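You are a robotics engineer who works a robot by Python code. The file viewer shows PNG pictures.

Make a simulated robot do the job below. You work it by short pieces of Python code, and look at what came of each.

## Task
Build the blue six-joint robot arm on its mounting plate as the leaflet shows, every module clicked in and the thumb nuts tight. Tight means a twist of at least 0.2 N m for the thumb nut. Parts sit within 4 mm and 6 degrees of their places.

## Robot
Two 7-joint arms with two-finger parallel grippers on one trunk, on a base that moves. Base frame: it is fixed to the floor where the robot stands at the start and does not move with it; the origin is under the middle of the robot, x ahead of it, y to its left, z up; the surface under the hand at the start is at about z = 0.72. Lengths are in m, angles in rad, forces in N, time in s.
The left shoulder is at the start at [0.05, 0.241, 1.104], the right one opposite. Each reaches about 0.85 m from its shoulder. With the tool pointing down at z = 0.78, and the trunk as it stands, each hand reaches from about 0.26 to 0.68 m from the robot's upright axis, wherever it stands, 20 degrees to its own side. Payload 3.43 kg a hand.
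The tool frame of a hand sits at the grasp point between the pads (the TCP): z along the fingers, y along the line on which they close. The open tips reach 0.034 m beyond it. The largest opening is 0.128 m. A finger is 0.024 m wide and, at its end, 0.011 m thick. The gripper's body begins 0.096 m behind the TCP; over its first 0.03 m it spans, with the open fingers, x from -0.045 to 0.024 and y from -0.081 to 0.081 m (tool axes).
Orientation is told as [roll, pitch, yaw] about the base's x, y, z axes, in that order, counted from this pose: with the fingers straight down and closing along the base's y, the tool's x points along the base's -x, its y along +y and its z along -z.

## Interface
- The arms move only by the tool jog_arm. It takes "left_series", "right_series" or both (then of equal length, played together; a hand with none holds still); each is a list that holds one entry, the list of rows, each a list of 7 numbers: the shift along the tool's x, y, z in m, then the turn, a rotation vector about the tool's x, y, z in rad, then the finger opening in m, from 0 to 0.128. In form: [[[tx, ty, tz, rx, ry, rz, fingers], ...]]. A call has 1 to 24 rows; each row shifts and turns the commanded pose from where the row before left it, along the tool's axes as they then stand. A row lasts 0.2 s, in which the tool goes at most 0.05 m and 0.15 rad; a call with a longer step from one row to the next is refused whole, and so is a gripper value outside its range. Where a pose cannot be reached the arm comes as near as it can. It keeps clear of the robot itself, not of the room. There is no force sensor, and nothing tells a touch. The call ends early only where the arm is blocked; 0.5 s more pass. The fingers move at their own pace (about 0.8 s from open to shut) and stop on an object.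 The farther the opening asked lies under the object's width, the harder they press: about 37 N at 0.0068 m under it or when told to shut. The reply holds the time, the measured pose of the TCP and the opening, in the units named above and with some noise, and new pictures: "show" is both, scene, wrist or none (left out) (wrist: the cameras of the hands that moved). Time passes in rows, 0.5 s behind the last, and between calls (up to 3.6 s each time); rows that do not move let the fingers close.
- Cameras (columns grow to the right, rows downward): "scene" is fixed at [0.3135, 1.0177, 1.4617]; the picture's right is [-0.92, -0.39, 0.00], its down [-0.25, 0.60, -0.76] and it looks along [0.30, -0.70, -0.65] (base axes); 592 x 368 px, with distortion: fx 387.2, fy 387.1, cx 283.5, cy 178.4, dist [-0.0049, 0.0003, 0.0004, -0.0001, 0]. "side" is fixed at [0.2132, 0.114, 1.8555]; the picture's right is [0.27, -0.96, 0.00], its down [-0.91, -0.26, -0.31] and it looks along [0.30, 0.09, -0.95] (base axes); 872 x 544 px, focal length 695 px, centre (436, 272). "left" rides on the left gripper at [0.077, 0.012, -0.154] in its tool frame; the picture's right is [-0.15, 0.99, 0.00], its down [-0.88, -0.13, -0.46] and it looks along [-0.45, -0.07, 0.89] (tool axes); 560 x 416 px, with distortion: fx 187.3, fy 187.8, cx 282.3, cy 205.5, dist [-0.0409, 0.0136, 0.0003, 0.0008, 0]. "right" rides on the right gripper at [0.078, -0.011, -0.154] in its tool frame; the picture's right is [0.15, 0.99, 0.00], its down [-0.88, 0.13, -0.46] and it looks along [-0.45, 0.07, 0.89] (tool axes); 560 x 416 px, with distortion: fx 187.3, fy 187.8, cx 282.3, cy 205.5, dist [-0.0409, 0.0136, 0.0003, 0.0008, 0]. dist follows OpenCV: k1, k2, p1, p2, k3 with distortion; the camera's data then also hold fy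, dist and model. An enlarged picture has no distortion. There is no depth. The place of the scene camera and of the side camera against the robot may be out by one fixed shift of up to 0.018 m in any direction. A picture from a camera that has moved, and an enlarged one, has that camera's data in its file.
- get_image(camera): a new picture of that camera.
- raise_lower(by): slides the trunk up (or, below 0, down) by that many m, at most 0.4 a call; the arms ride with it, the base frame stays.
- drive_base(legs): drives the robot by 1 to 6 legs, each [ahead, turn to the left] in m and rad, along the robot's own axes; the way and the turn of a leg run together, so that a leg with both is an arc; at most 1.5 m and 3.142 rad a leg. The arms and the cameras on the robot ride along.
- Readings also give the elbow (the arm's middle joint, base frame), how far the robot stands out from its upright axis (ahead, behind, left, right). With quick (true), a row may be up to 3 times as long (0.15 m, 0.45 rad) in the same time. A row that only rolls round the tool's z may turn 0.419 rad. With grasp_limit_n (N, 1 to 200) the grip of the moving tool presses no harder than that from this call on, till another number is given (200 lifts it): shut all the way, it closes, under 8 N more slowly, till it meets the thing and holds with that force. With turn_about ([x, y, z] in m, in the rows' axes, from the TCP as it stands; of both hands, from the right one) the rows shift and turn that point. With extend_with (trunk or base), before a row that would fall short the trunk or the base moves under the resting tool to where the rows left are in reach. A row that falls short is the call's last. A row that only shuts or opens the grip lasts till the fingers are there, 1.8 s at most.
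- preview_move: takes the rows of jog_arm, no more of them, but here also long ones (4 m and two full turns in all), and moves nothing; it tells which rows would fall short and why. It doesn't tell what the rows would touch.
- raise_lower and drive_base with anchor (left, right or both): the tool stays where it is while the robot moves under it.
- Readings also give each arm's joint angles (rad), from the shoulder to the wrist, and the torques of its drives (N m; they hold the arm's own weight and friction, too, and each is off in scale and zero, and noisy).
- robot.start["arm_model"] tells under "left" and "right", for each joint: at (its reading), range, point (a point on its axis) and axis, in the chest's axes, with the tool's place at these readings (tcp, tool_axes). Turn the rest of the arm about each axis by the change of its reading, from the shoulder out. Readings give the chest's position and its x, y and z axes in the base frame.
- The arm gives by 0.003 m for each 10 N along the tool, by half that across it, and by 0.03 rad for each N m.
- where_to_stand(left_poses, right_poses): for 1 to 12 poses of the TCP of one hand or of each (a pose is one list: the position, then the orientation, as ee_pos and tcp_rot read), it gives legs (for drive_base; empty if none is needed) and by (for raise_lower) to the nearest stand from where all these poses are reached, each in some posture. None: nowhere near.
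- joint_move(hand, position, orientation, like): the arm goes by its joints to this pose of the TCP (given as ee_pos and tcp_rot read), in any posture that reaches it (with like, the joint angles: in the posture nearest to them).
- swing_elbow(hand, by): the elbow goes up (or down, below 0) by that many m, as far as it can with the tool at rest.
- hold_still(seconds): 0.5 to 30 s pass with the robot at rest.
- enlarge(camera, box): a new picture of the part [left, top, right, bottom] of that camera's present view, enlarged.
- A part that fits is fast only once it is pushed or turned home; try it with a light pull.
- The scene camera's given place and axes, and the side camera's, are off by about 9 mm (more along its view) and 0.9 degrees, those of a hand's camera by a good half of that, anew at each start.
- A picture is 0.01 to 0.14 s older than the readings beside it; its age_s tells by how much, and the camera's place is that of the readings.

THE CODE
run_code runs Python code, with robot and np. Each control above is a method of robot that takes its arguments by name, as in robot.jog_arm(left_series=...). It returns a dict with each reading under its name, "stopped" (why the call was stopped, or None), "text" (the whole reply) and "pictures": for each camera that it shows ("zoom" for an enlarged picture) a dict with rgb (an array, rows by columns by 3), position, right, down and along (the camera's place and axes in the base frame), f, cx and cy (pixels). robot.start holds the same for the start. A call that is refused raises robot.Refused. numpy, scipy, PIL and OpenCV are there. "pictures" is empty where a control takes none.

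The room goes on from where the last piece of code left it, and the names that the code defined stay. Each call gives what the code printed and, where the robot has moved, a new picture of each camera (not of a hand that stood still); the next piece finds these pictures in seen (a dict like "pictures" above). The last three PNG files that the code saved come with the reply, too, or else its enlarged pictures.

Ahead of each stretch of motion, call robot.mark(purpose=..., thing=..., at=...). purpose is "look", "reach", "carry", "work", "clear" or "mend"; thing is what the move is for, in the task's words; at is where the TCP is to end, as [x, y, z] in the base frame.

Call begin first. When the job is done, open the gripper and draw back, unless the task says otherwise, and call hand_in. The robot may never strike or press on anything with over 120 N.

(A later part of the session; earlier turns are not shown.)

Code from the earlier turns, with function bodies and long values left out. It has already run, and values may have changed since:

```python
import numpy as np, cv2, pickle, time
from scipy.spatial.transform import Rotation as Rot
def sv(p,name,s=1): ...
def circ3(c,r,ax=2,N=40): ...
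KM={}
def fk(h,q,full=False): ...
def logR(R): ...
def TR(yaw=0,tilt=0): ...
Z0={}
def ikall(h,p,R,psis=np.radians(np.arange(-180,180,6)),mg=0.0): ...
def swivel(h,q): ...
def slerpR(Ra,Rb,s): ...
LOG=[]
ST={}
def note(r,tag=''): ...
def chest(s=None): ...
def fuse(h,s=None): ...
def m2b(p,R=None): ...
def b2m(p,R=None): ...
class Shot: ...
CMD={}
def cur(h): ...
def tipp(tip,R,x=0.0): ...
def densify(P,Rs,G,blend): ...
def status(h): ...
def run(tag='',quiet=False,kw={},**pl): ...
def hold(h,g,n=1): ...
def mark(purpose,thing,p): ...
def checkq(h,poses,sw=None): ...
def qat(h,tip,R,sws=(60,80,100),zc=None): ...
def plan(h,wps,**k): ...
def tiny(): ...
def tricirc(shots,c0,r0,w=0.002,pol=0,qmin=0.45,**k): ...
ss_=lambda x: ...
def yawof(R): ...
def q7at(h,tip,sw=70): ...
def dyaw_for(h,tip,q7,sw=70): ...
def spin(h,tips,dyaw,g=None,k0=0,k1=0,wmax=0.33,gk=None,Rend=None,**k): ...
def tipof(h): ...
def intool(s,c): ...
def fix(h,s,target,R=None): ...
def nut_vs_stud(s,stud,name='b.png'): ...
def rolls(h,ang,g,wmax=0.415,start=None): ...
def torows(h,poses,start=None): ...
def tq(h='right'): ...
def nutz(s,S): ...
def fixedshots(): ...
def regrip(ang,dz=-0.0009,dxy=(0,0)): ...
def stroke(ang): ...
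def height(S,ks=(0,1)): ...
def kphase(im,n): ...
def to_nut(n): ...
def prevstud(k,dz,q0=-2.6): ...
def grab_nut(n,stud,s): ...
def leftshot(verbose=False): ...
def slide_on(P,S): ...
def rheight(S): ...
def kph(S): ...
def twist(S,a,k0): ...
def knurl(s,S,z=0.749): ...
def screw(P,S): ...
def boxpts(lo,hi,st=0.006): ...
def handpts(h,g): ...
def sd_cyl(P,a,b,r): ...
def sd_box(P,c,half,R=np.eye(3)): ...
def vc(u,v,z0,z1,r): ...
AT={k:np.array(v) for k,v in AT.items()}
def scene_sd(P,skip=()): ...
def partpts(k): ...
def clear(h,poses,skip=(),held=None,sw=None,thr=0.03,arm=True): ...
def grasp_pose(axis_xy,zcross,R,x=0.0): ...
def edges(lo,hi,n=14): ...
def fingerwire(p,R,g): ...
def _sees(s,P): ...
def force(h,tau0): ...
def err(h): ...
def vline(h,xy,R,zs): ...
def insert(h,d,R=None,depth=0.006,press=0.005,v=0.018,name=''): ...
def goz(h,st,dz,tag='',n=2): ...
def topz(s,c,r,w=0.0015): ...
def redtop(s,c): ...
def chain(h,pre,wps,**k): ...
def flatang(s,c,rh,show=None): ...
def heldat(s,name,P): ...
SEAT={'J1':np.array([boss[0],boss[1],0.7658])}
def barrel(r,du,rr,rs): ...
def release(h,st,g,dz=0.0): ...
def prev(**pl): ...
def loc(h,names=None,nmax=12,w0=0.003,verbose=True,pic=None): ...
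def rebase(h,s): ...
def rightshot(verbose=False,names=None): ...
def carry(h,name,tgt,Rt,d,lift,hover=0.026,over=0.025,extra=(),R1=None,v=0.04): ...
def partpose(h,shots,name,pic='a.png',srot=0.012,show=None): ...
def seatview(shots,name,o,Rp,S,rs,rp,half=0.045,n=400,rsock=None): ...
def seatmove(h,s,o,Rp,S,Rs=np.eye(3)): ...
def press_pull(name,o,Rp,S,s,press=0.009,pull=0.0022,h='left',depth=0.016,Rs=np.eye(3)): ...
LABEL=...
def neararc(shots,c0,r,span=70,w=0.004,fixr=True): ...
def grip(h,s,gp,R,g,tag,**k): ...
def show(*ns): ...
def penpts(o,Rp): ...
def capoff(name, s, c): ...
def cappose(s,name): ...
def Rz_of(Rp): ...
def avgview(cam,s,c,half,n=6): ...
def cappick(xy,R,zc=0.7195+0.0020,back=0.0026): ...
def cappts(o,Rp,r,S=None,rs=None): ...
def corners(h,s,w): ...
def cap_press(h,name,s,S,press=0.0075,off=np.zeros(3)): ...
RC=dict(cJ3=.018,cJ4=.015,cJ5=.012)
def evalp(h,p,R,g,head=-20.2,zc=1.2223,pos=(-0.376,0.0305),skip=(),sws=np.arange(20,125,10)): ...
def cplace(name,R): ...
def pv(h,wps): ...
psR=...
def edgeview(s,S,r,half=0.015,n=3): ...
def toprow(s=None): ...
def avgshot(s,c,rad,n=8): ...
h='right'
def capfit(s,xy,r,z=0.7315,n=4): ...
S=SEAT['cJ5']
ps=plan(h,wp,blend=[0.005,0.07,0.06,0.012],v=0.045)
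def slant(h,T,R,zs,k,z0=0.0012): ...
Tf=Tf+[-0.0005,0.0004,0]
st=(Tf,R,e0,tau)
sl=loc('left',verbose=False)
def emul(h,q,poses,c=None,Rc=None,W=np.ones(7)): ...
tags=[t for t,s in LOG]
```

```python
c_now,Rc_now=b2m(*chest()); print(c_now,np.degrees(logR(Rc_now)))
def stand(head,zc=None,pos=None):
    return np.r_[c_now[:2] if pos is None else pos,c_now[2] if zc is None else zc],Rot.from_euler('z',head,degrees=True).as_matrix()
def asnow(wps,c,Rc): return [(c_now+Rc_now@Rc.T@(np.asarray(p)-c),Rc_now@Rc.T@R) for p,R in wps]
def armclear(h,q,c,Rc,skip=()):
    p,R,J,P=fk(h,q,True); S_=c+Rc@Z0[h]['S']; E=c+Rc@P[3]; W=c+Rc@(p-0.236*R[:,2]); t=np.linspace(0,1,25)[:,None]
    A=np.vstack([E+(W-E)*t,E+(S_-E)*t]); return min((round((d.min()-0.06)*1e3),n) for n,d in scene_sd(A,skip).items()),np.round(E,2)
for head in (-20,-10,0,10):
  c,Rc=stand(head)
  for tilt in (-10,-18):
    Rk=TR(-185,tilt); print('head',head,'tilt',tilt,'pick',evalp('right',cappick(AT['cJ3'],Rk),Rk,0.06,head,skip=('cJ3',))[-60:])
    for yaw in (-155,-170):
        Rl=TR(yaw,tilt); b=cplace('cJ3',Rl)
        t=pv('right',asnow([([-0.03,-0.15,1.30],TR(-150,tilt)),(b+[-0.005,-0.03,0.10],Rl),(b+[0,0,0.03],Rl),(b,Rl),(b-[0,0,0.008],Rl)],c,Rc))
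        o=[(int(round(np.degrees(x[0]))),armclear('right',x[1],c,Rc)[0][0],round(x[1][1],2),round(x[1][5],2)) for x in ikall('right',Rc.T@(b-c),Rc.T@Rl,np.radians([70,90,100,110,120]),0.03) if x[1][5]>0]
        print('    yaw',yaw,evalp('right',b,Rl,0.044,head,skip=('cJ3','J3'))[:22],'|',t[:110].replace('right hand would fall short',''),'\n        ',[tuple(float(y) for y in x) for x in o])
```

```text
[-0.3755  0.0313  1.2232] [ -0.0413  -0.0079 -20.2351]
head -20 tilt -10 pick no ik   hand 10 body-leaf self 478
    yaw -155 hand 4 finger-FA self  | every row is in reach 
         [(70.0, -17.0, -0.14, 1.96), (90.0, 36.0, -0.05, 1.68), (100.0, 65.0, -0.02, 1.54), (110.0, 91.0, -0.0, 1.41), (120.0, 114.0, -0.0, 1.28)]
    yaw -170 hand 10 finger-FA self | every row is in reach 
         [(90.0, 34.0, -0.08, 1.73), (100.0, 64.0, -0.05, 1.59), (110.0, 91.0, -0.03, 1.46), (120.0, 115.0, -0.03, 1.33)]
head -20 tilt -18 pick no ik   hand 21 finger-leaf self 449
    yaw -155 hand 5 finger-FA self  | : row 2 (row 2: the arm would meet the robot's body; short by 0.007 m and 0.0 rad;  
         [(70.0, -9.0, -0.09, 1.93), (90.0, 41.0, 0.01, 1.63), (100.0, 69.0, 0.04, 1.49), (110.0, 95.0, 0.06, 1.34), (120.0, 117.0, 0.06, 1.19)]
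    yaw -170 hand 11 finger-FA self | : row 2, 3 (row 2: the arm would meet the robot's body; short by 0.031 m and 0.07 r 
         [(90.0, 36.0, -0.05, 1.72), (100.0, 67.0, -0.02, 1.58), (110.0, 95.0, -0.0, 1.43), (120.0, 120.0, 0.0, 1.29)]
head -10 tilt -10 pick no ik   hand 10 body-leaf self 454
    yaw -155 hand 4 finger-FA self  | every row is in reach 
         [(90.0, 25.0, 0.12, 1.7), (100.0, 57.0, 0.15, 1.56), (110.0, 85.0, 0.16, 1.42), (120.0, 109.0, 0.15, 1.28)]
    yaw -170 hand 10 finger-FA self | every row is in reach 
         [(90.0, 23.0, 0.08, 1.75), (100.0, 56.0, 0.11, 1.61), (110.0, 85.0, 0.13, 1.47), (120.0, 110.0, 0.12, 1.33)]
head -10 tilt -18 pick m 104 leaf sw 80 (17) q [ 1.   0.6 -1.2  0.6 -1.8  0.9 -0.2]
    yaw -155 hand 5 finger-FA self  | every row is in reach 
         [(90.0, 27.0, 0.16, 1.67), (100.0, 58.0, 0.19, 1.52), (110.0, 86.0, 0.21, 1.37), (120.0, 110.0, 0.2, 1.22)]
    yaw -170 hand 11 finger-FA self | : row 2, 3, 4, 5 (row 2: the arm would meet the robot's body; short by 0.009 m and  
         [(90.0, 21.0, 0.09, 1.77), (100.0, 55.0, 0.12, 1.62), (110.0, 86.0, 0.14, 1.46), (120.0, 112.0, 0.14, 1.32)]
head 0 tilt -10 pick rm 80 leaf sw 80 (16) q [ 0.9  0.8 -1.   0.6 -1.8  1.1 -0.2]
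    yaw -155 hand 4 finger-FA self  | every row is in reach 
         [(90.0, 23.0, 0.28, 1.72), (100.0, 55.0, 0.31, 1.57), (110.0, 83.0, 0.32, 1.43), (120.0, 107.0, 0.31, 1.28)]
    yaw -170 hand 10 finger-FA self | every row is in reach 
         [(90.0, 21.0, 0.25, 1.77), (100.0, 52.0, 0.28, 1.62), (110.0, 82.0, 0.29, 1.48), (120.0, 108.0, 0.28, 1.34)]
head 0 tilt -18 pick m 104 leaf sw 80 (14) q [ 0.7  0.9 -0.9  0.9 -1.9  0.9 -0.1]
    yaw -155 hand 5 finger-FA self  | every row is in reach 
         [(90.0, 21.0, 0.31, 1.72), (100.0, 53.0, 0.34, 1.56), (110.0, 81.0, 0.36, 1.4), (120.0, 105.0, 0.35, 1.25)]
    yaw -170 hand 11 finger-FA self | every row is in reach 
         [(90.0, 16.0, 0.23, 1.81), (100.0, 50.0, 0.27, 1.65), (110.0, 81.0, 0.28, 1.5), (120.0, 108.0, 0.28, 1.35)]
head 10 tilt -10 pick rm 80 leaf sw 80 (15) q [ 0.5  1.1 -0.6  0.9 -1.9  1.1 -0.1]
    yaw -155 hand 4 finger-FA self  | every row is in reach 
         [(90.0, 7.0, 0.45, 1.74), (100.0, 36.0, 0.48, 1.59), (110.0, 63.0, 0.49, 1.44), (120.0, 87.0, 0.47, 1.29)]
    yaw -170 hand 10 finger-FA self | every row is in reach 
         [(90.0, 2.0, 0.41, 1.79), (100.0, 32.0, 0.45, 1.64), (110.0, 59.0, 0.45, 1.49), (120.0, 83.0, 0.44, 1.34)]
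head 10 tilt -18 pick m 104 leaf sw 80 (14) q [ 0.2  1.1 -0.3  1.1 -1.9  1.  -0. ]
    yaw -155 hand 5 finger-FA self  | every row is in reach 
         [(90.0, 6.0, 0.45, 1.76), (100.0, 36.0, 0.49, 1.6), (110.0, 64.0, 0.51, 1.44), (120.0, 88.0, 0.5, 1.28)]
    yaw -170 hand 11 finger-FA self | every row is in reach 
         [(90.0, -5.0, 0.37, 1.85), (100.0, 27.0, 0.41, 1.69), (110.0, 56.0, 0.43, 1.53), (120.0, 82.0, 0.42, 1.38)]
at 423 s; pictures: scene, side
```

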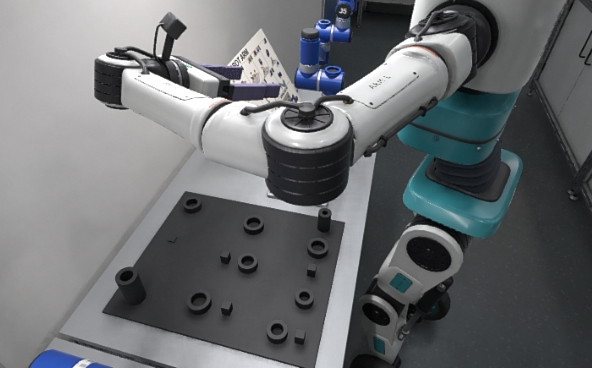

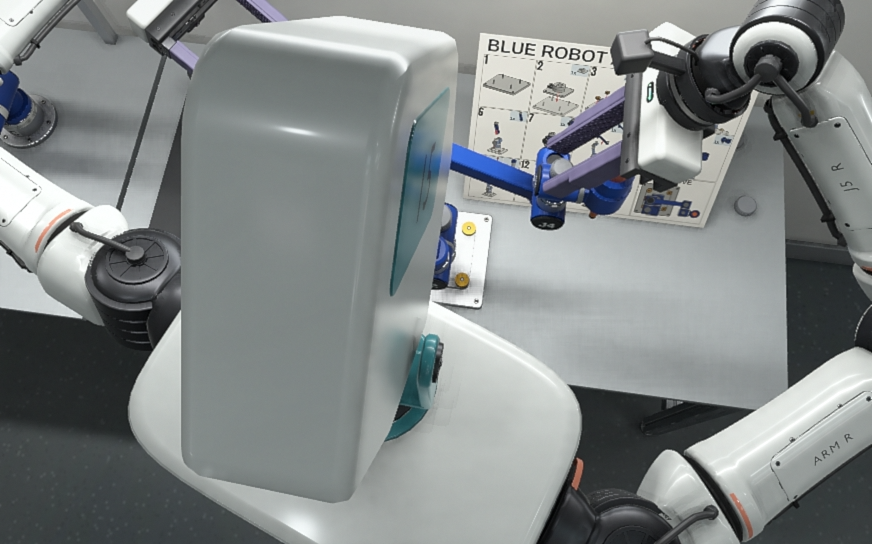

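```python
last=None
for t,s in LOG:
    c=b2m(np.array(s['chest position'])); k=(round(c[0],2),round(c[1],2),round(c[2]/0.02)*0.02,round(np.degrees(s['robot x, y, heading'][2])-7.7))
    if k!=last: print('%-18s t=%.0f'%(t,s['time']),np.round(c,3),k[3],s['stands out'])
    last=k
AT['cJ4'][:2]=[0.2895,-0.501]
for head,zc in ((0,1.12),(0,1.09),(5,1.13),(5,1.10)):
  for tilt in (-38,-45):
    for yaw in (-170,-160):
        R_=TR(yaw,tilt); print(head,zc,tilt,yaw,'pick',evalp('right',cappick(AT['cJ4'],R_),R_,0.05,head,zc,skip=('cJ4','cJ3')))
for tilt in (-38,-45):
    for yaw in (-20,-35,-50,-65):
        R_=TR(yaw,tilt); print(tilt,yaw,'place',evalp('right',cplace('cJ4',R_),R_,0.038,3,1.11,skip=('cJ4','J4')))
```

```text
start              t=0 [-0.629 -0.147  1.099] -8 [0.477, 0.28, 0.555, 0.418]
raise              t=2 [-0.628 -0.147  1.194] -8 [0.477, 0.28, 0.555, 0.418]
drive              t=9 [-0.376  0.03   1.194] -20 [0.477, 0.28, 0.555, 0.417]
hover flange       t=13 [-0.375  0.03   1.195] -20 [0.538, 0.28, 0.595, 0.555]
carry flange       t=20 [-0.376  0.03   1.193] -20 [0.537, 0.28, 0.594, 0.296]
regrip             t=41 [-0.374  0.031  1.196] -20 [0.537, 0.28, 0.594, 0.298]
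stroke             t=45 [-0.376  0.029  1.192] -20 [0.537, 0.28, 0.594, 0.301]
regrip             t=58 [-0.375  0.03   1.193] -20 [0.537, 0.28, 0.594, 0.298]
regrip             t=66 [-0.376  0.03   1.194] -20 [0.537, 0.28, 0.594, 0.298]
regrip             t=74 [-0.375  0.03   1.196] -20 [0.537, 0.28, 0.594, 0.299]
stroke             t=76 [-0.376  0.031  1.19 ] -20 [0.537, 0.28, 0.594, 0.3]
lower              t=82 [-0.375  0.029  1.096] -20 [0.537, 0.28, 0.594, 0.449]
carry n2           t=87 [-0.377  0.03   1.091] -20 [0.537, 0.28, 0.594, 0.304]
stroke             t=92 [-0.375  0.03   1.096] -20 [0.537, 0.28, 0.594, 0.305]
stroke             t=100 [-0.376  0.03   1.092] -20 [0.537, 0.28, 0.594, 0.304]
to n3              t=129 [-0.375  0.031  1.095] -20 [0.639, 0.28, 0.594, 0.487]
carry n3           t=134 [-0.376  0.03   1.096] -20 [0.537, 0.28, 0.594, 0.3]
regrip             t=151 [-0.374  0.03   1.094] -20 [0.537, 0.28, 0.594, 0.301]
stroke             t=155 [-0.375  0.031  1.094] -20 [0.537, 0.28, 0.594, 0.299]
regrip             t=168 [-0.374  0.031  1.092] -20 [0.537, 0.28, 0.594, 0.301]
stroke             t=171 [-0.375  0.031  1.095] -20 [0.537, 0.28, 0.594, 0.3]
regrip             t=208 [-0.374  0.03   1.093] -20 [0.537, 0.28, 0.594, 0.292]
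regrip             t=216 [-0.375  0.03   1.093] -20 [0.537, 0.28, 0.594, 0.292]
to button          t=224 [-0.375  0.03   1.092] -20 [0.617, 0.28, 0.535, 0.608]
press btn          t=229 [-0.378  0.031  1.092] -20 [0.407, 0.28, 0.583, 0.608]
carry J1           t=242 [-0.375  0.031  1.089] -20 [0.431, 0.28, 0.458, 0.608]
press J1           t=244 [-0.375  0.031  1.088] -20 [0.433, 0.28, 0.455, 0.608]
release J1         t=245 [-0.375  0.03   1.089] -20 [0.433, 0.28, 0.454, 0.608]
to J2              t=249 [-0.375  0.031  1.085] -20 [0.408, 0.28, 0.625, 0.608]
grip J2            t=251 [-0.375  0.03   1.095] -20 [0.408, 0.28, 0.624, 0.608]
carry J2           t=255 [-0.374  0.031  1.094] -20 [0.409, 0.28, 0.455, 0.608]
press J2           t=257 [-0.376  0.032  1.093] -20 [0.407, 0.28, 0.456, 0.608]
pull               t=258 [-0.375  0.031  1.093] -20 [0.408, 0.28, 0.456, 0.608]
release J2         t=259 [-0.375  0.031  1.093] -20 [0.408, 0.28, 0.457, 0.608]
raise              t=261 [-0.374  0.03   1.217] -20 [0.408, 0.28, 0.457, 0.608]
carry UA           t=268 [-0.376  0.03   1.219] -20 [0.408, 0.28, 0.464, 0.608]
pull               t=271 [-0.375  0.029  1.219] -20 [0.409, 0.28, 0.463, 0.608]
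release UA         t=272 [-0.376  0.03   1.219] -20 [0.408, 0.28, 0.465, 0.608]
pull               t=284 [-0.374  0.03   1.221] -20 [0.409, 0.28, 0.467, 0.608]
release J3         t=285 [-0.376  0.03   1.222] -20 [0.408, 0.28, 0.467, 0.608]
carry FA           t=295 [-0.374  0.031  1.22 ] -20 [0.415, 0.28, 0.47, 0.608]
press FA           t=297 [-0.375  0.03   1.221] -20 [0.415, 0.28, 0.473, 0.608]
pull               t=298 [-0.375  0.03   1.221] -20 [0.416, 0.28, 0.473, 0.608]
release FA         t=298 [-0.375  0.03   1.221] -20 [0.416, 0.28, 0.473, 0.608]
pull               t=326 [-0.375  0.03   1.223] -20 [0.415, 0.28, 0.382, 0.608]
release J5         t=327 [-0.375  0.03   1.223] -20 [0.414, 0.28, 0.381, 0.608]
to pen             t=347 [-0.375  0.03   1.221] -20 [0.408, 0.28, 0.607, 0.608]
grip pen           t=349 [-0.375  0.03   1.221] -20 [0.408, 0.28, 0.613, 0.608]
pull               t=376 [-0.375  0.031  1.223] -20 [0.539, 0.28, 0.52, 0.608]
release cJ2        t=377 [-0.375  0.031  1.224] -20 [0.539, 0.28, 0.519, 0.608]
to cJ5             t=394 [-0.374  0.03   1.223] -20 [0.646, 0.28, 0.609, 0.524]
back to cFA        t=397 [-0.375  0.031  1.222] -20 [0.646, 0.28, 0.566, 0.525]
pull               t=400 [-0.375  0.03   1.221] -20 [0.645, 0.28, 0.567, 0.526]
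press cFA          t=403 [-0.377  0.031  1.221] -20 [0.645, 0.28, 0.569, 0.526]
pull               t=404 [-0.375  0.03   1.223] -20 [0.645, 0.28, 0.567, 0.526]
carry cJ5          t=413 [-0.375  0.031  1.222] -20 [0.455, 0.28, 0.609, 0.464]
regrip cJ5         t=415 [-0.374  0.03   1.222] -20 [0.453, 0.28, 0.609, 0.467]
grip and press cJ5 t=417 [-0.376  0.031  1.224] -20 [0.453, 0.28, 0.609, 0.469]
0 1.12 -38 -170 pick hand -1 body-leaf self 461 arm 62 leaf sw 80 (22) q [ 1.   0.9 -1.   0.7 -1.5  0.8 -0.6]
0 1.12 -38 -160 pick hand 1 body-leaf self 478 arm 77 leaf sw 80 (22) q [ 1.1  0.8 -1.1  0.4 -1.2  0.9 -1.1]
0 1.12 -45 -170 pick hand -2 body-leaf self 446 arm 74 leaf sw 80 (22) q [ 0.9  0.9 -0.9  0.8 -1.4  0.6 -0.7]
0 1.12 -45 -160 pick hand 2 body-leaf self 474 arm 91 leaf sw 80 (21) q [ 1.   0.9 -1.   0.5 -1.1  0.8 -1.1]
0 1.09 -38 -170 pick hand -1 body-leaf self 460 arm 62 leaf sw 80 (22) q [ 1.   0.9 -1.1  0.8 -1.5  0.8 -0.5]
0 1.09 -38 -160 pick hand 1 body-leaf self 475 arm 77 leaf sw 80 (22) q [ 1.1  0.9 -1.1  0.5 -1.3  0.9 -0.9]
0 1.09 -45 -170 pick hand -2 body-leaf self 446 arm 74 leaf sw 80 (22) q [ 0.9  1.  -0.9  0.9 -1.5  0.7 -0.6]
0 1.09 -45 -160 pick hand 2 body-leaf self 470 arm 91 leaf sw 80 (21) q [ 1.   0.9 -1.   0.7 -1.2  0.8 -1. ]
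5 1.13 -38 -170 pick hand -1 body-leaf self 460 arm 62 leaf sw 80 (22) q [ 0.8  1.  -0.9  0.8 -1.5  0.7 -0.6]
5 1.13 -38 -160 pick hand 1 body-leaf self 477 arm 77 leaf sw 80 (22) q [ 0.9  0.9 -0.9  0.6 -1.3  0.9 -1. ]
5 1.13 -45 -170 pick hand -2 body-leaf self 446 arm 74 leaf sw 80 (22) q [ 0.6  1.  -0.7  0.9 -1.4  0.6 -0.7]
5 1.13 -45 -160 pick hand 2 body-leaf self 474 arm 91 leaf sw 80 (21) q [ 0.8  1.  -0.8  0.6 -1.1  0.8 -1.1]
5 1.1 -38 -170 pick hand -1 body-leaf self 457 arm 62 leaf sw 80 (22) q [ 0.8  1.1 -0.9  0.9 -1.5  0.8 -0.5]
5 1.1 -38 -160 pick hand 1 body-leaf self 474 arm 77 leaf sw 80 (22) q [ 0.9  1.  -0.9  0.7 -1.3  0.9 -0.9]
5 1.1 -45 -170 pick hand -2 body-leaf self 446 arm 74 leaf sw 80 (22) q [ 0.6  1.1 -0.7  1.  -1.5  0.7 -0.6]
5 1.1 -45 -160 pick hand 2 body-leaf self 469 arm 91 leaf sw 80 (21) q [ 0.8  1.1 -0.8  0.8 -1.2  0.8 -1. ]
-38 -20 place no ik   hand 9 finger-J5 self 234
-38 -35 place hand 4 finger-J5 self 225 arm 88 pen sw 110 (3) q [ 2.4  0.7 -2.1  1.4 -0.3  1.9 -1.7]
-38 -50 place hand 0 finger-J5 self 208 arm 93 pen sw 80 (14) q [ 2.   0.9 -1.4  1.5 -0.6  1.9 -1.2]
-38 -65 place hand -2 finger-J5 self 183 arm 101 pen sw 80 (17) q [ 2.1  1.  -1.5  1.6 -0.6  1.8 -1. ]
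-45 -20 place no ik   hand 9 finger-J5 self 256
-45 -35 place no ik   hand 5 finger-J5 self 245
-45 -50 place hand 1 finger-J5 self 222 arm 101 tool sw 80 (12) q [ 2.   0.9 -1.5  1.5 -0.5  1.9 -1.3]
-45 -65 place hand -1 finger-J5 self 194 arm 111 pen sw 80 (15) q [ 2.1  1.1 -1.5  1.6 -0.5  1.7 -1.1]
at 423 s; pictures: none, as the robot has not moved
```

```python
def handclear(h,p,R,g,skip):
    G={k:p+v@R.T for k,v in handpts(h,g).items()}
    return min((round(d.min()*1e3),k+'-'+n) for k,P in G.items() for n,d in scene_sd(P,skip).items() if not(k=='finger' and n=='table'))
def reach(h,p,R,c): return np.linalg.norm(p-0.236*R[:,2]-c)
for tilt in (-25,-30,-35,-40):
    for yaw in (-150,-145,-140,-135):
        R_=TR(yaw,tilt); p=cappick(AT['cJ4'],R_); W=p-0.236*R_[:,2]; o=[]
        for head in (0,10,20,30):
            c,Rc=stand(head); S_=c+Rc@Z0['right']['S']; dh=np.linalg.norm((W-S_)[:2]); o.append('%d: %.3f'%(head,W[2]+np.sqrt(0.598**2-dh**2)) if dh<0.598 else '%d: -'%head)
        print(tilt,yaw,handclear('right',p,R_,0.05,('cJ4','cJ3')),'max chest z',o)
for tilt in (-25,-30,-35,-40):
    for yaw in (-10,-20,-30):
        R_=TR(yaw,tilt); p=cplace('cJ4',R_); o=[]
        for head,zc in ((0,1.22),(0,1.05),(15,1.22),(15,1.08)):
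            c,Rc=stand(head,zc); s=[int(round(np.degrees(x[0]))) for x in ikall('right',Rc.T@(p-c),Rc.T@R_,np.radians(np.arange(40,150,5)),0.06) if x[1][5]>0]
            o.append((head,zc,(min(s),max(s)) if s else None))
        print(tilt,yaw,handclear('right',p,R_,0.038,('cJ4','J4')),o)
```

```text
-25 -150 (4, 'body-leaf') max chest z ['0: -', '10: -', '20: 1.111', '30: 1.141']
-25 -145 (8, 'body-leaf') max chest z ['0: -', '10: -', '20: 1.067', '30: 1.107']
-25 -140 (13, 'body-leaf') max chest z ['0: -', '10: -', '20: -', '30: 1.059']
-25 -135 (18, 'body-leaf') max chest z ['0: -', '10: -', '20: -', '30: -']
-30 -150 (7, 'body-leaf') max chest z ['0: -', '10: 1.050', '20: 1.127', '30: 1.148']
-30 -145 (13, 'body-leaf') max chest z ['0: -', '10: -', '20: 1.084', '30: 1.111']
-30 -140 (18, 'body-leaf') max chest z ['0: -', '10: -', '20: 1.007', '30: 1.059']
-30 -135 (20, 'finger-leaf') max chest z ['0: -', '10: -', '20: -', '30: -']
-35 -150 (11, 'body-leaf') max chest z ['0: -', '10: 1.077', '20: 1.134', '30: 1.150']
-35 -145 (17, 'body-leaf') max chest z ['0: -', '10: 0.992', '20: 1.090', '30: 1.109']
-35 -140 (21, 'finger-leaf') max chest z ['0: -', '10: -', '20: 1.018', '30: 1.052']
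-35 -135 (22, 'finger-leaf') max chest z ['0: -', '10: -', '20: -', '30: -']
-40 -150 (14, 'body-leaf') max chest z ['0: -', '10: 1.090', '20: 1.135', '30: 1.146']
-40 -145 (20, 'body-leaf') max chest z ['0: -', '10: 1.021', '20: 1.089', '30: 1.102']
-40 -140 (22, 'finger-leaf') max chest z ['0: -', '10: -', '20: 1.017', '30: 1.039']
-40 -135 (23, 'finger-leaf') max chest z ['0: -', '10: -', '20: -', '30: -']
-25 -10 (11, 'finger-J5') [(0, 1.22, (95, 140)), (0, 1.05, None), (15, 1.22, (90, 135)), (15, 1.08, None)]
-25 -20 (7, 'finger-J5') [(0, 1.22, (90, 135)), (0, 1.05, None), (15, 1.22, (85, 135)), (15, 1.08, (120, 125))]
-25 -30 (3, 'finger-J5') [(0, 1.22, (80, 135)), (0, 1.05, None), (15, 1.22, (80, 135)), (15, 1.08, (110, 125))]
-30 -10 (12, 'finger-J5') [(0, 1.22, (100, 140)), (0, 1.05, None), (15, 1.22, (90, 135)), (15, 1.08, None)]
-30 -20 (8, 'finger-J5') [(0, 1.22, (90, 135)), (0, 1.05, None), (15, 1.22, (85, 135)), (15, 1.08, None)]
-30 -30 (4, 'finger-J5') [(0, 1.22, (85, 130)), (0, 1.05, None), (15, 1.22, (80, 135)), (15, 1.08, (115, 125))]
-35 -10 (12, 'finger-J5') [(0, 1.22, (105, 140)), (0, 1.05, None), (15, 1.22, (95, 135)), (15, 1.08, None)]
-35 -20 (8, 'finger-J5') [(0, 1.22, (95, 135)), (0, 1.05, None), (15, 1.22, (90, 135)), (15, 1.08, None)]
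-35 -30 (5, 'finger-J5') [(0, 1.22, (85, 130)), (0, 1.05, None), (15, 1.22, (80, 140)), (15, 1.08, (120, 130))]
-40 -10 (12, 'finger-J5') [(0, 1.22, (115, 140)), (0, 1.05, None), (15, 1.22, (100, 135)), (15, 1.08, None)]
-40 -20 (9, 'finger-J5') [(0, 1.22, (100, 135)), (0, 1.05, None), (15, 1.22, (90, 135)), (15, 1.08, None)]
-40 -30 (6, 'finger-J5') [(0, 1.22, (90, 130)), (0, 1.05, None), (15, 1.22, (80, 140)), (15, 1.08, None)]
at 423 s; pictures: none, as the robot has not moved
```

```python
def dense(wps,n=8):
    out=[]
    for (p0,R0),(p1,R1_) in zip(wps[:-1],wps[1:]):
        for t in np.linspace(0,1,n+1)[1:]: out.append((np.asarray(p0)+(np.asarray(p1)-np.asarray(p0))*t,slerpR(R0,R1_,t)))
    return out
def seq(q,wps,c,Rc,tag,skip=()):
    o=emul('right',q,dense(wps),c,Rc); cl=[armclear('right',x[0],c,Rc,skip)[0] for x in o]; q=o[-1][0]; rg=KM['right']['rg']
    mg=min(min((x[0]-rg[:,0]).min(),(rg[:,1]-x[0]).min()) for x in o)
    print('   %-10s sw %.0f q %s miss %.0f margin %.2f arm %s'%(tag,np.degrees(swivel('right',q)),np.round(q,1),max(x[1] for x in o)*1e3,mg,min(cl))); return q
pN,RN=cur('right'); pN=b2m(fuse('right')[0])
R3k=TR(-178,-17); p3k=cappick(AT['cJ3'],R3k); R3p=TR(-168,-17); p3p=cplace('cJ3',R3p)
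R4k=TR(-148,-36); p4k=cappick(AT['cJ4'],R4k); R4p=TR(-15,-36); p4p=cplace('cJ4',R4p)
print(handclear('right',p3k,R3k,0.058,('cJ3',)),handclear('right',p4k,R4k,0.05,('cJ4','cJ3')))
for head in (17,):
  for sw in (70,100,115,130):
    print('head',head,'start sw',sw)
    oo=[x for x in ikall('right',Rc_now.T@(pN-c_now),Rc_now.T@RN,[np.radians(sw)],0.0) if x[1][5]>0 and x[1][1]<1.6]
    if not oo: print('   none'); continue
    q=oo[0][1]; c,Rc=stand(head); pre=(p3k+[-0.07,0,0.2],TR(-170,-17)); pre0=asnow([pre],c,Rc)[0]
    q=seq(q,[(pN,RN),(pN-0.06*RN[:,2],RN),pre0],c_now,Rc_now,'retreat')
    q=seq(q,[pre,(p3k,R3k)],c,Rc,'pick3')
    q=seq(q,[(p3k,R3k),(p3k+[-0.04,0,0.2],R3k),([-0.0,-0.33,1.27],R3p),([-0.05,-0.14,1.29],R3p),(p3p+[-0.005,-0.02,0.10],R3p),(p3p,R3p)],c,Rc,'place3')
    pre4=(p4k+[-0.12,-0.07,0.25],R4k)
    q=seq(q,[(p3p,R3p),(p3p+[-0.005,-0.02,0.10],R3p),([-0.05,-0.14,1.29],R3p),([0.02,-0.36,1.25],R4k),pre4],c,Rc,'pre4')
    c2=c-[0,0,0.115]
    q=seq(q,[(pre4[0]-[0,0,0.115],R4k),(p4k,R4k)],c2,Rc,'pick4')
    q=seq(q,[(p4k,R4k),(p4k+[-0.06,-0.04,0.12],R4k)],c2,Rc,'lift4')
    q=seq(q,[(p4k+[-0.06,-0.04,0.235],R4k),([0.12,-0.35,1.17],TR(-80,-36)),(p4p+[0.04,-0.01,0.04],R4p),(p4p,R4p)],c,Rc,'place4')
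```

```text
(23, 'finger-leaf') (13, 'body-leaf')
head 17 start sw 70
   retreat    sw 105 q [ 1.3  2.  -1.5  1.6 -1.4  1.  -0.3] miss 0 margin 0.15 arm (145, 'pen')
   pick3      sw 133 q [ 1.1  1.4 -1.9  1.1 -1.   0.5 -0.3] miss 0 margin 0.63 arm (99, 'J5')
   place3     sw 133 q [ 2.6  0.5 -1.9  2.4 -1.1  1.2  1.8] miss 105 margin 0.00 arm (90, 'pen')
   pre4       sw 72 q [ 2.3  1.8 -2.1  1.  -1.3  1.4 -1.1] miss 28 margin 0.00 arm (92, 'pen')
   pick4      sw 146 q [ 1.4  1.2 -2.5  0.5  0.1  0.9 -1.6] miss 0 margin 0.00 arm (76, 'J5')
   lift4      sw 92 q [ 2.3  1.6 -2.4  0.9 -1.   1.2 -1.1] miss 0 margin 0.00 arm (81, 'J5')
   place4     sw 98 q [ 2.3  1.1 -2.1  1.8 -0.6  1.9 -1.9] miss 0 margin 0.00 arm (73, 'pen')
head 17 start sw 100
   retreat    sw 74 q [ 2.2  2.1 -2.   1.6 -1.8  1.4 -0.3] miss 0 margin 0.31 arm (164, 'pen')
   pick3      sw 143 q [ 1.5  1.4 -2.5  1.1 -0.8  0.4 -0.5] miss 0 margin 0.00 arm (92, 'tool')
   place3     sw 133 q [ 2.6  0.5 -1.9  2.4 -1.1  1.2  1.8] miss 97 margin 0.00 arm (90, 'pen')
   pre4       sw 72 q [ 2.3  1.8 -2.1  1.  -1.3  1.4 -1.1] miss 28 margin 0.00 arm (92, 'pen')
   pick4      sw 146 q [ 1.4  1.2 -2.5  0.5  0.1  0.9 -1.6] miss 0 margin 0.00 arm (76, 'J5')
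   lift4      sw 92 q [ 2.3  1.6 -2.4  0.9 -1.   1.2 -1.1] miss 0 margin 0.00 arm (81, 'J5')
   place4     sw 98 q [ 2.3  1.1 -2.1  1.8 -0.6  1.9 -1.9] miss 0 margin 0.00 arm (73, 'pen')
head 17 start sw 115
   retreat    sw 54 q [ 2.6  2.2 -2.1  1.6 -2.   1.7 -0.3] miss 0 margin 0.12 arm (164, 'pen')
   pick3      sw 51 q [ 3.   2.3 -2.6  1.1 -2.3  1.3 -0.4] miss 57 margin 0.00 arm (114, 'J5')
   place3     sw 133 q [ 2.6  0.5 -1.9  2.4 -1.1  1.2  1.8] miss 93 margin 0.00 arm (91, 'pen')
   pre4       sw 72 q [ 2.3  1.8 -2.1  1.  -1.3  1.4 -1.1] miss 28 margin 0.00 arm (92, 'pen')
   pick4      sw 146 q [ 1.4  1.2 -2.5  0.5  0.1  0.9 -1.6] miss 0 margin 0.00 arm (76, 'J5')
   lift4      sw 92 q [ 2.3  1.6 -2.4  0.9 -1.   1.2 -1.1] miss 0 margin 0.00 arm (81, 'J5')
   place4     sw 98 q [ 2.3  1.1 -2.1  1.8 -0.6  1.9 -1.9] miss 0 margin 0.00 arm (73, 'pen')
head 17 start sw 130
   retreat    sw 47 q [ 2.7  2.2 -2.1  1.6 -2.1  1.8 -0.4] miss 0 margin 0.00 arm (164, 'pen')
   pick3      sw 51 q [ 3.   2.3 -2.6  1.1 -2.3  1.3 -0.4] miss 57 margin 0.00 arm (114, 'J5')
   place3     sw 133 q [ 2.6  0.5 -1.9  2.4 -1.1  1.2  1.8] miss 93 margin 0.00 arm (91, 'pen')
   pre4       sw 72 q [ 2.3  1.8 -2.1  1.  -1.3  1.4 -1.1] miss 28 margin 0.00 arm (92, 'pen')
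   pick4      sw 146 q [ 1.4  1.2 -2.5  0.5  0.1  0.9 -1.6] miss 0 margin 0.00 arm (76, 'J5')
   lift4      sw 92 q [ 2.3  1.6 -2.4  0.9 -1.   1.2 -1.1] miss 0 margin 0.00 arm (81, 'J5')
   place4     sw 98 q [ 2.3  1.1 -2.1  1.8 -0.6  1.9 -1.9] miss 0 margin 0.00 arm (73, 'pen')
at 423 s; pictures: none, as the robot has not moved
```

```python
R3k=TR(-178,-15); p3k=cappick(AT['cJ3'],R3k); R3p=TR(-166,-15); p3p=cplace('cJ3',R3p)
print(handclear('right',p3k,R3k,0.058,('cJ3',)),handclear('right',p3p,R3p,0.044,('cJ3','J3')))
q0=np.array(ST['right_joint angles'])
for head in (-5,0):
  for off,yw in (([-0.07,0,0.2],-170),([-0.07,0.02,0.32],-150),([-0.03,0.05,0.36],-140)):
    print('head',head,off,yw)
    c,Rc=stand(head); pre=(p3k+off,TR(yw,-15)); pre0=asnow([pre],c,Rc)[0]; print('   ',np.round(pre0[0],3))
    q=seq(q0,[(pN,RN),(pN-0.06*RN[:,2]+[0,0,0.01],RN),(pN+[0,-0.12,0.07],TR(-105,-25)),pre0],c_now,Rc_now,'retreat')
    q=seq(q,[pre,(p3k,R3k)],c,Rc,'pick3')
    wps=[(p3k,R3k),(p3k+[-0.04,0,0.2],R3k),([0.04,-0.33,1.2],R3p),([0.02,-0.17,1.27],R3p),([-0.06,-0.04,1.21],R3p),(p3p+[0,0,0.04],R3p),(p3p,R3p)]
    q=seq(q,wps,c,Rc,'place3')
  print(pv('right',asnow(wps[2:],c,Rc)))
```

```text
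(23, 'finger-leaf') (9, 'finger-FA')
head -5 [-0.07, 0, 0.2] -170
    [-0.069 -0.622  0.958]
   retreat    sw 87 q [ 1.3  1.3 -1.3  1.4 -1.6  1.3 -0.2] miss 0 margin 0.05 arm (146, 'pen')
   pick3      sw 92 q [ 1.   0.8 -1.3  0.6 -1.6  0.9 -0.3] miss 0 margin 0.59 arm (98, 'leaf')
   place3     sw 96 q [ 1.9  0.2 -1.4  2.1 -1.5  1.7  1.6] miss 0 margin 0.00 arm (41, 'pen')
head -5 [-0.07, 0.02, 0.32] -150
    [-0.064 -0.602  1.078]
   retreat    sw 75 q [ 1.5  1.2 -1.2  1.3 -1.5  1.6 -0.5] miss 0 margin 0.05 arm (146, 'pen')
   pick3      sw 91 q [ 1.   0.8 -1.3  0.6 -1.6  0.9 -0.3] miss 0 margin 0.48 arm (98, 'leaf')
   place3     sw 96 q [ 1.8  0.2 -1.4  2.1 -1.5  1.7  1.6] miss 0 margin 0.00 arm (39, 'pen')
head -5 [-0.03, 0.05, 0.36] -140
    [-0.017 -0.584  1.118]
   retreat    sw 70 q [ 1.6  1.  -1.2  1.1 -1.6  1.8 -0.7] miss 0 margin 0.05 arm (146, 'pen')
   pick3      sw 90 q [ 1.   0.8 -1.3  0.6 -1.6  0.9 -0.3] miss 0 margin 0.37 arm (98, 'leaf')
   place3     sw 96 q [ 1.8  0.2 -1.4  2.1 -1.5  1.7  1.6] miss 0 margin 0.00 arm (39, 'pen')
every row is in reach
head 0 [-0.07, 0, 0.2] -170
    [-0.127 -0.646  0.958]
   retreat    sw 91 q [ 1.2  1.4 -1.3  1.5 -1.6  1.2 -0.2] miss 0 margin 0.05 arm (146, 'pen')
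   pick3      sw 100 q [ 1.   1.  -1.4  0.8 -1.5  0.9 -0.3] miss 0 margin 0.76 arm (98, 'leaf')
   place3     sw 99 q [ 1.9  0.3 -1.4  2.2 -1.4  1.6  1.6] miss 0 margin 0.00 arm (49, 'pen')
head 0 [-0.07, 0.02, 0.32] -150
    [-0.12  -0.627  1.078]
   retreat    sw 76 q [ 1.5  1.4 -1.2  1.4 -1.5  1.6 -0.5] miss 0 margin 0.05 arm (146, 'pen')
   pick3      sw 99 q [ 1.   1.  -1.4  0.8 -1.5  0.9 -0.3] miss 0 margin 0.50 arm (98, 'leaf')
   place3     sw 99 q [ 1.9  0.3 -1.4  2.2 -1.4  1.6  1.6] miss 0 margin 0.00 arm (49, 'pen')
head 0 [-0.03, 0.05, 0.36] -140
    [-0.072 -0.613  1.118]
   retreat    sw 70 q [ 1.6  1.2 -1.2  1.2 -1.6  1.8 -0.6] miss 0 margin 0.05 arm (146, 'pen')
   pick3      sw 98 q [ 1.   0.9 -1.3  0.8 -1.6  0.9 -0.3] miss 0 margin 0.37 arm (98, 'leaf')
   place3     sw 99 q [ 1.9  0.3 -1.4  2.2 -1.4  1.6  1.6] miss 0 margin 0.00 arm (49, 'pen')
every row is in reach
at 423 s; pictures: scene, side
```

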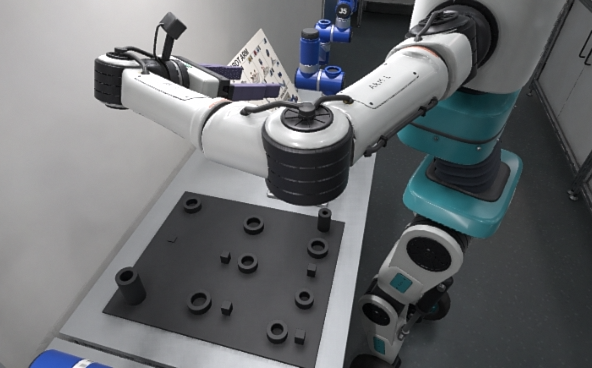

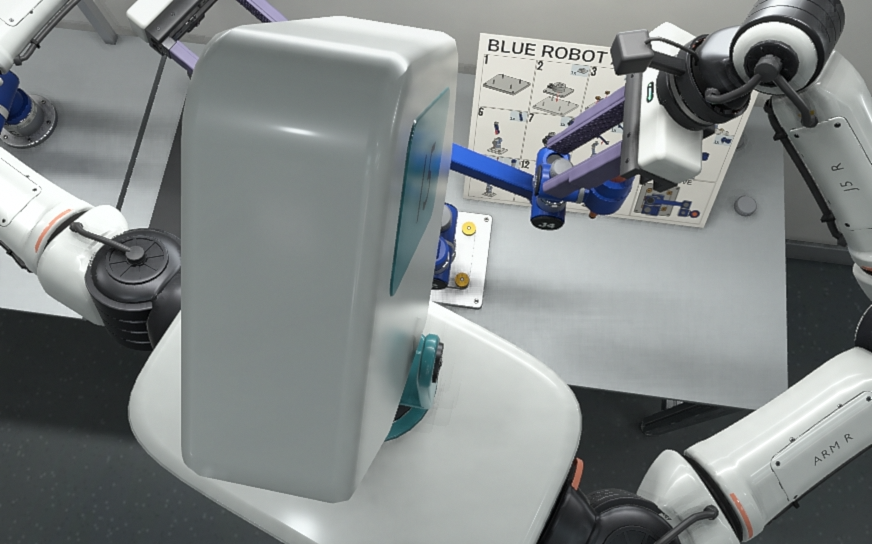

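```python
h='right'; c,Rc=stand(0); pre=(p3k+[-0.06,0.0,0.2],TR(-172,-15)); pre0=asnow([pre],c,Rc)[0]
pc,R=cur(h)
ps=plan(h,[(pc+[0,-0.008,0.03],R),(pc+[0,-0.03,0.075],R),(pc+[-0.01,-0.16,0.06],TR(-112,-25),0.06),(pre0[0],pre0[1],0.06)],blend=[0.01,0.035,0.08],v=0.045); print(len(ps))
prev(right=ps); clear(h,ps,skip=('cJ5',),sw=75)
mark('reach',LABEL['cJ3'],p3k); run('off cJ5',right=ps)
r=robot.drive_base(legs=[[0.0,0.353]]); note(r,'turn'); print(r['text'][:200])
for hh in ('left','right'): CMD[hh]=fuse(hh); status(hh)
c_now,Rc_now=b2m(*chest()); print(c_now,np.degrees(logR(Rc_now)))
sl=loc('left'); sr=Shot('right')
P=np.r_[AT['cJ3'][:2],0.7315]; sv(np.hstack([sr.look(np.r_[AT[k][:2],0.7315],0.035,400,cappts(AT[k],np.eye(3),RC[k])) for k in ('cJ3','cJ4')]),'a.png'); tiny()
```

```text
17
  clear right: finger-J5 26.0@0, finger-pen 28.2@0, finger-tool 29.2@0
right t=427.2 tcp [-0.1187 -0.6496  0.9545] err mm [-1.  -0.1 -3.4] mrad [1.7 0.3 2.6] grip 0.0603 q [ 1.29  1.42 -1.37  1.44 -1.57  1.23 -0.13] sw 92 chest 1.226
time: 428.8
left_ee_pos: [0.5321, 0.5852, 1.1343]
left_tcp_rot: [-0.015, 1.217, 1.554]
left_grip_width: 0.0902
left_joint angles: [1.234, 1.534, -1.255, 1.599, -0.368, 1.632, -1.621]
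left_joint torque
left t=428.8 tcp [-0.0231  0.3613  1.1294] err mm [0. 0. 0.] mrad [0. 0. 0.] grip 0.0902 q [ 1.23  1.53 -1.25  1.6  -0.37  1.63 -1.62] sw 90 chest 1.226
right t=428.8 tcp [ 0.0997 -0.52    0.955 ] err mm [0. 0. 0.] mrad [0. 0. 0.] grip 0.0603 q [ 1.29  1.41 -1.37  1.44 -1.57  1.23 -0.13] sw 92 chest 1.226
[-0.3746  0.0303  1.2217] [-0.019  -0.0021 -0.083 ]
  left J3s:0.1 s_nl:0.6 nutC:0.5 nutB:0.3 s_fl:0.3 nutA:0.3 nutD:0.2 s_nr:0.5 s_fr:0.1 | tcp [-0.0235  0.3616  1.1288] vis-read [-0.4  0.3 -0.6] [ 0.9  0.8 -0.6]
at 429 s; pictures: scene, right, left, side, a.png, z.png
```

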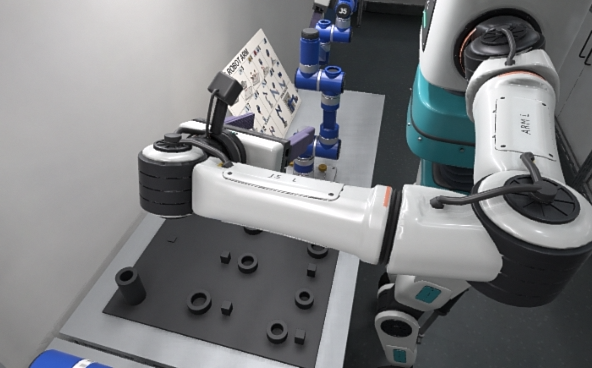

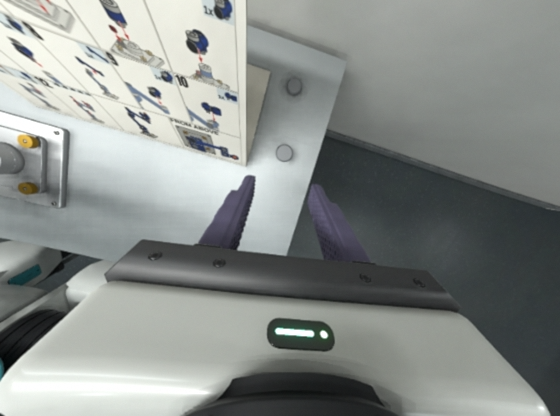

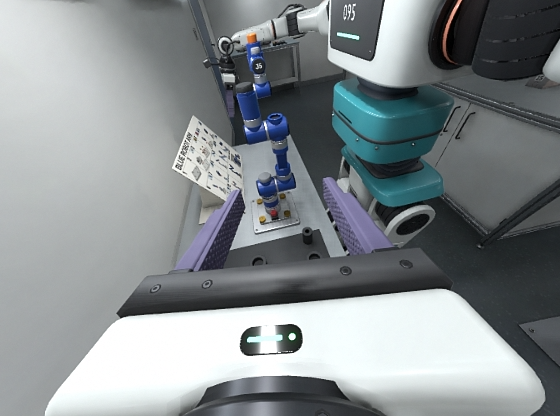

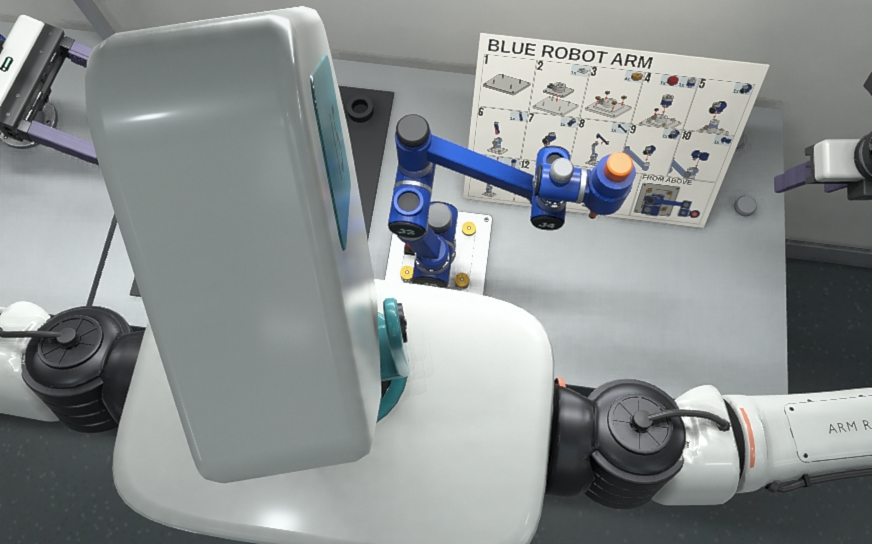

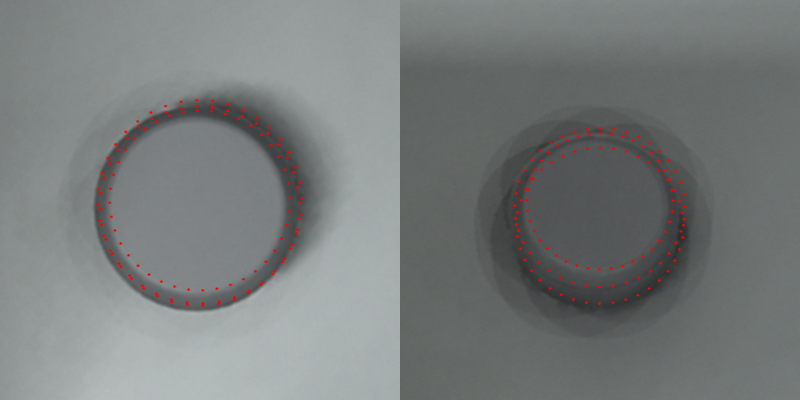

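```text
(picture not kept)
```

```python
sr=loc('right'); rebase(h,sr)
c3=capfit(sr,AT['cJ3'],.018); AT['cJ3'][:2]=c3[:2]
Rg=R3k; gp=cappick(AT['cJ3'],Rg,zc=0.7222,back=0.006)
ps=plan(h,[(gp-0.07*Rg[:,2]+[0,0,0.005],Rg,0.06),(gp-0.025*Rg[:,2],Rg,0.06)],blend=[0.03],v=0.04)
prev(right=ps); clear(h,ps,sw=95)
mark('reach',LABEL['cJ3'],gp); run('to cJ3',right=ps)
sr=Shot('right'); c3=capfit(sr,c3,.018); P=np.r_[c3[:2],0.7315]; print(sr.circ(P-[0,0,.003],.018,0.001))
sv(sr.look(P,0.045,500,cappts(P-[0,0,.012],np.eye(3),.018)+[circ3(P,.01495)]),'a.png'); tiny()
```

```text
right s_fr:0.4 nutD:0.4 nutA:0.9 s_nr:1.1 | tcp [ 0.0995 -0.5206  0.9548] vis-read [-0.2 -0.6 -0.2] [-0.9  1.1 -0.6]
  top [ 0.1606 -0.5179  0.7315] r 15.51 q 1.00 z by size 0.7458
  clear right: finger-cJ3 20.7@6, finger-leaf 22.0@6
right t=430.6 tcp [ 0.1513 -0.5175  0.7823] err mm [ 0.4  0.8 -0. ] mrad [3.8 4.6 2.2] grip 0.0603 q [ 1.02  1.05 -1.42  0.96 -1.55  0.89 -0.18] sw 101 chest 1.226
  top [ 0.1613 -0.518   0.7315] r 14.93 q 0.85 z by size 0.7313
(array([ 0.1616, -0.5179,  0.7285]), np.float64(0.017963798738224623), np.float64(0.8083333333333333), 0.00010547851069059122)
at 431 s; pictures: scene, right, side, a.png, z.png
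```

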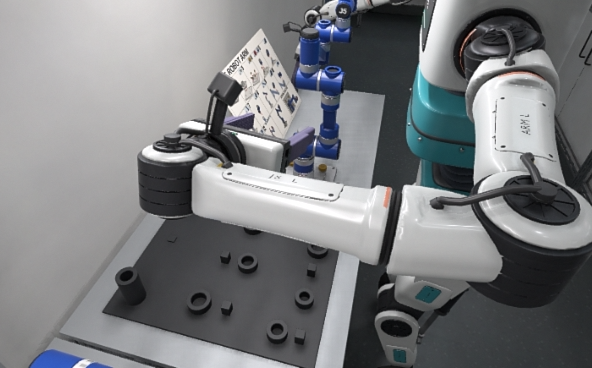

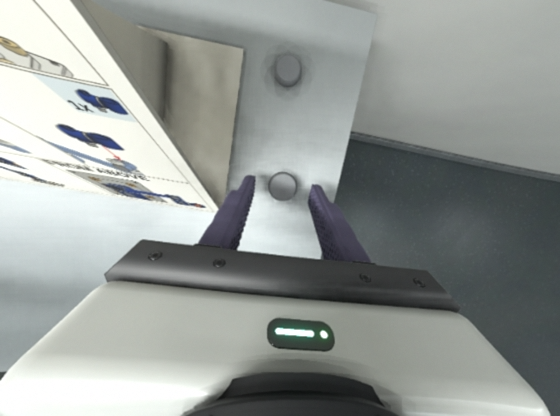

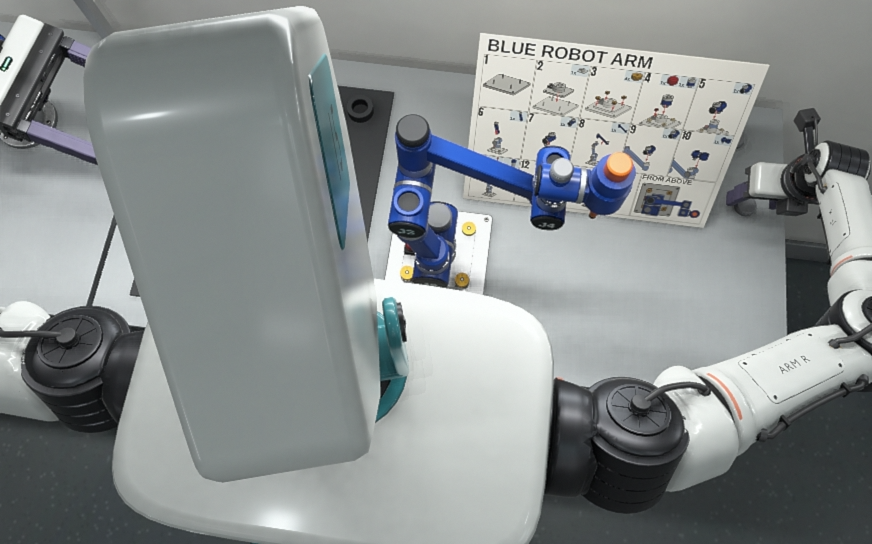

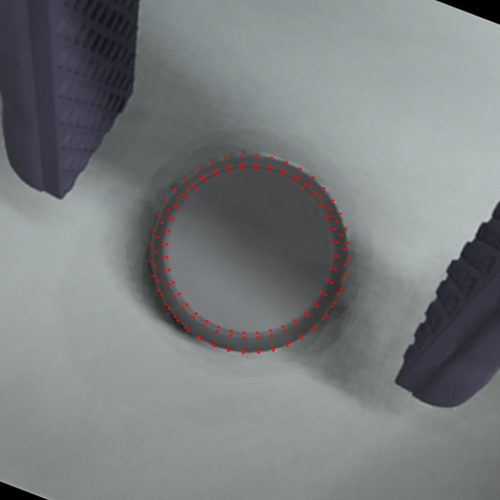

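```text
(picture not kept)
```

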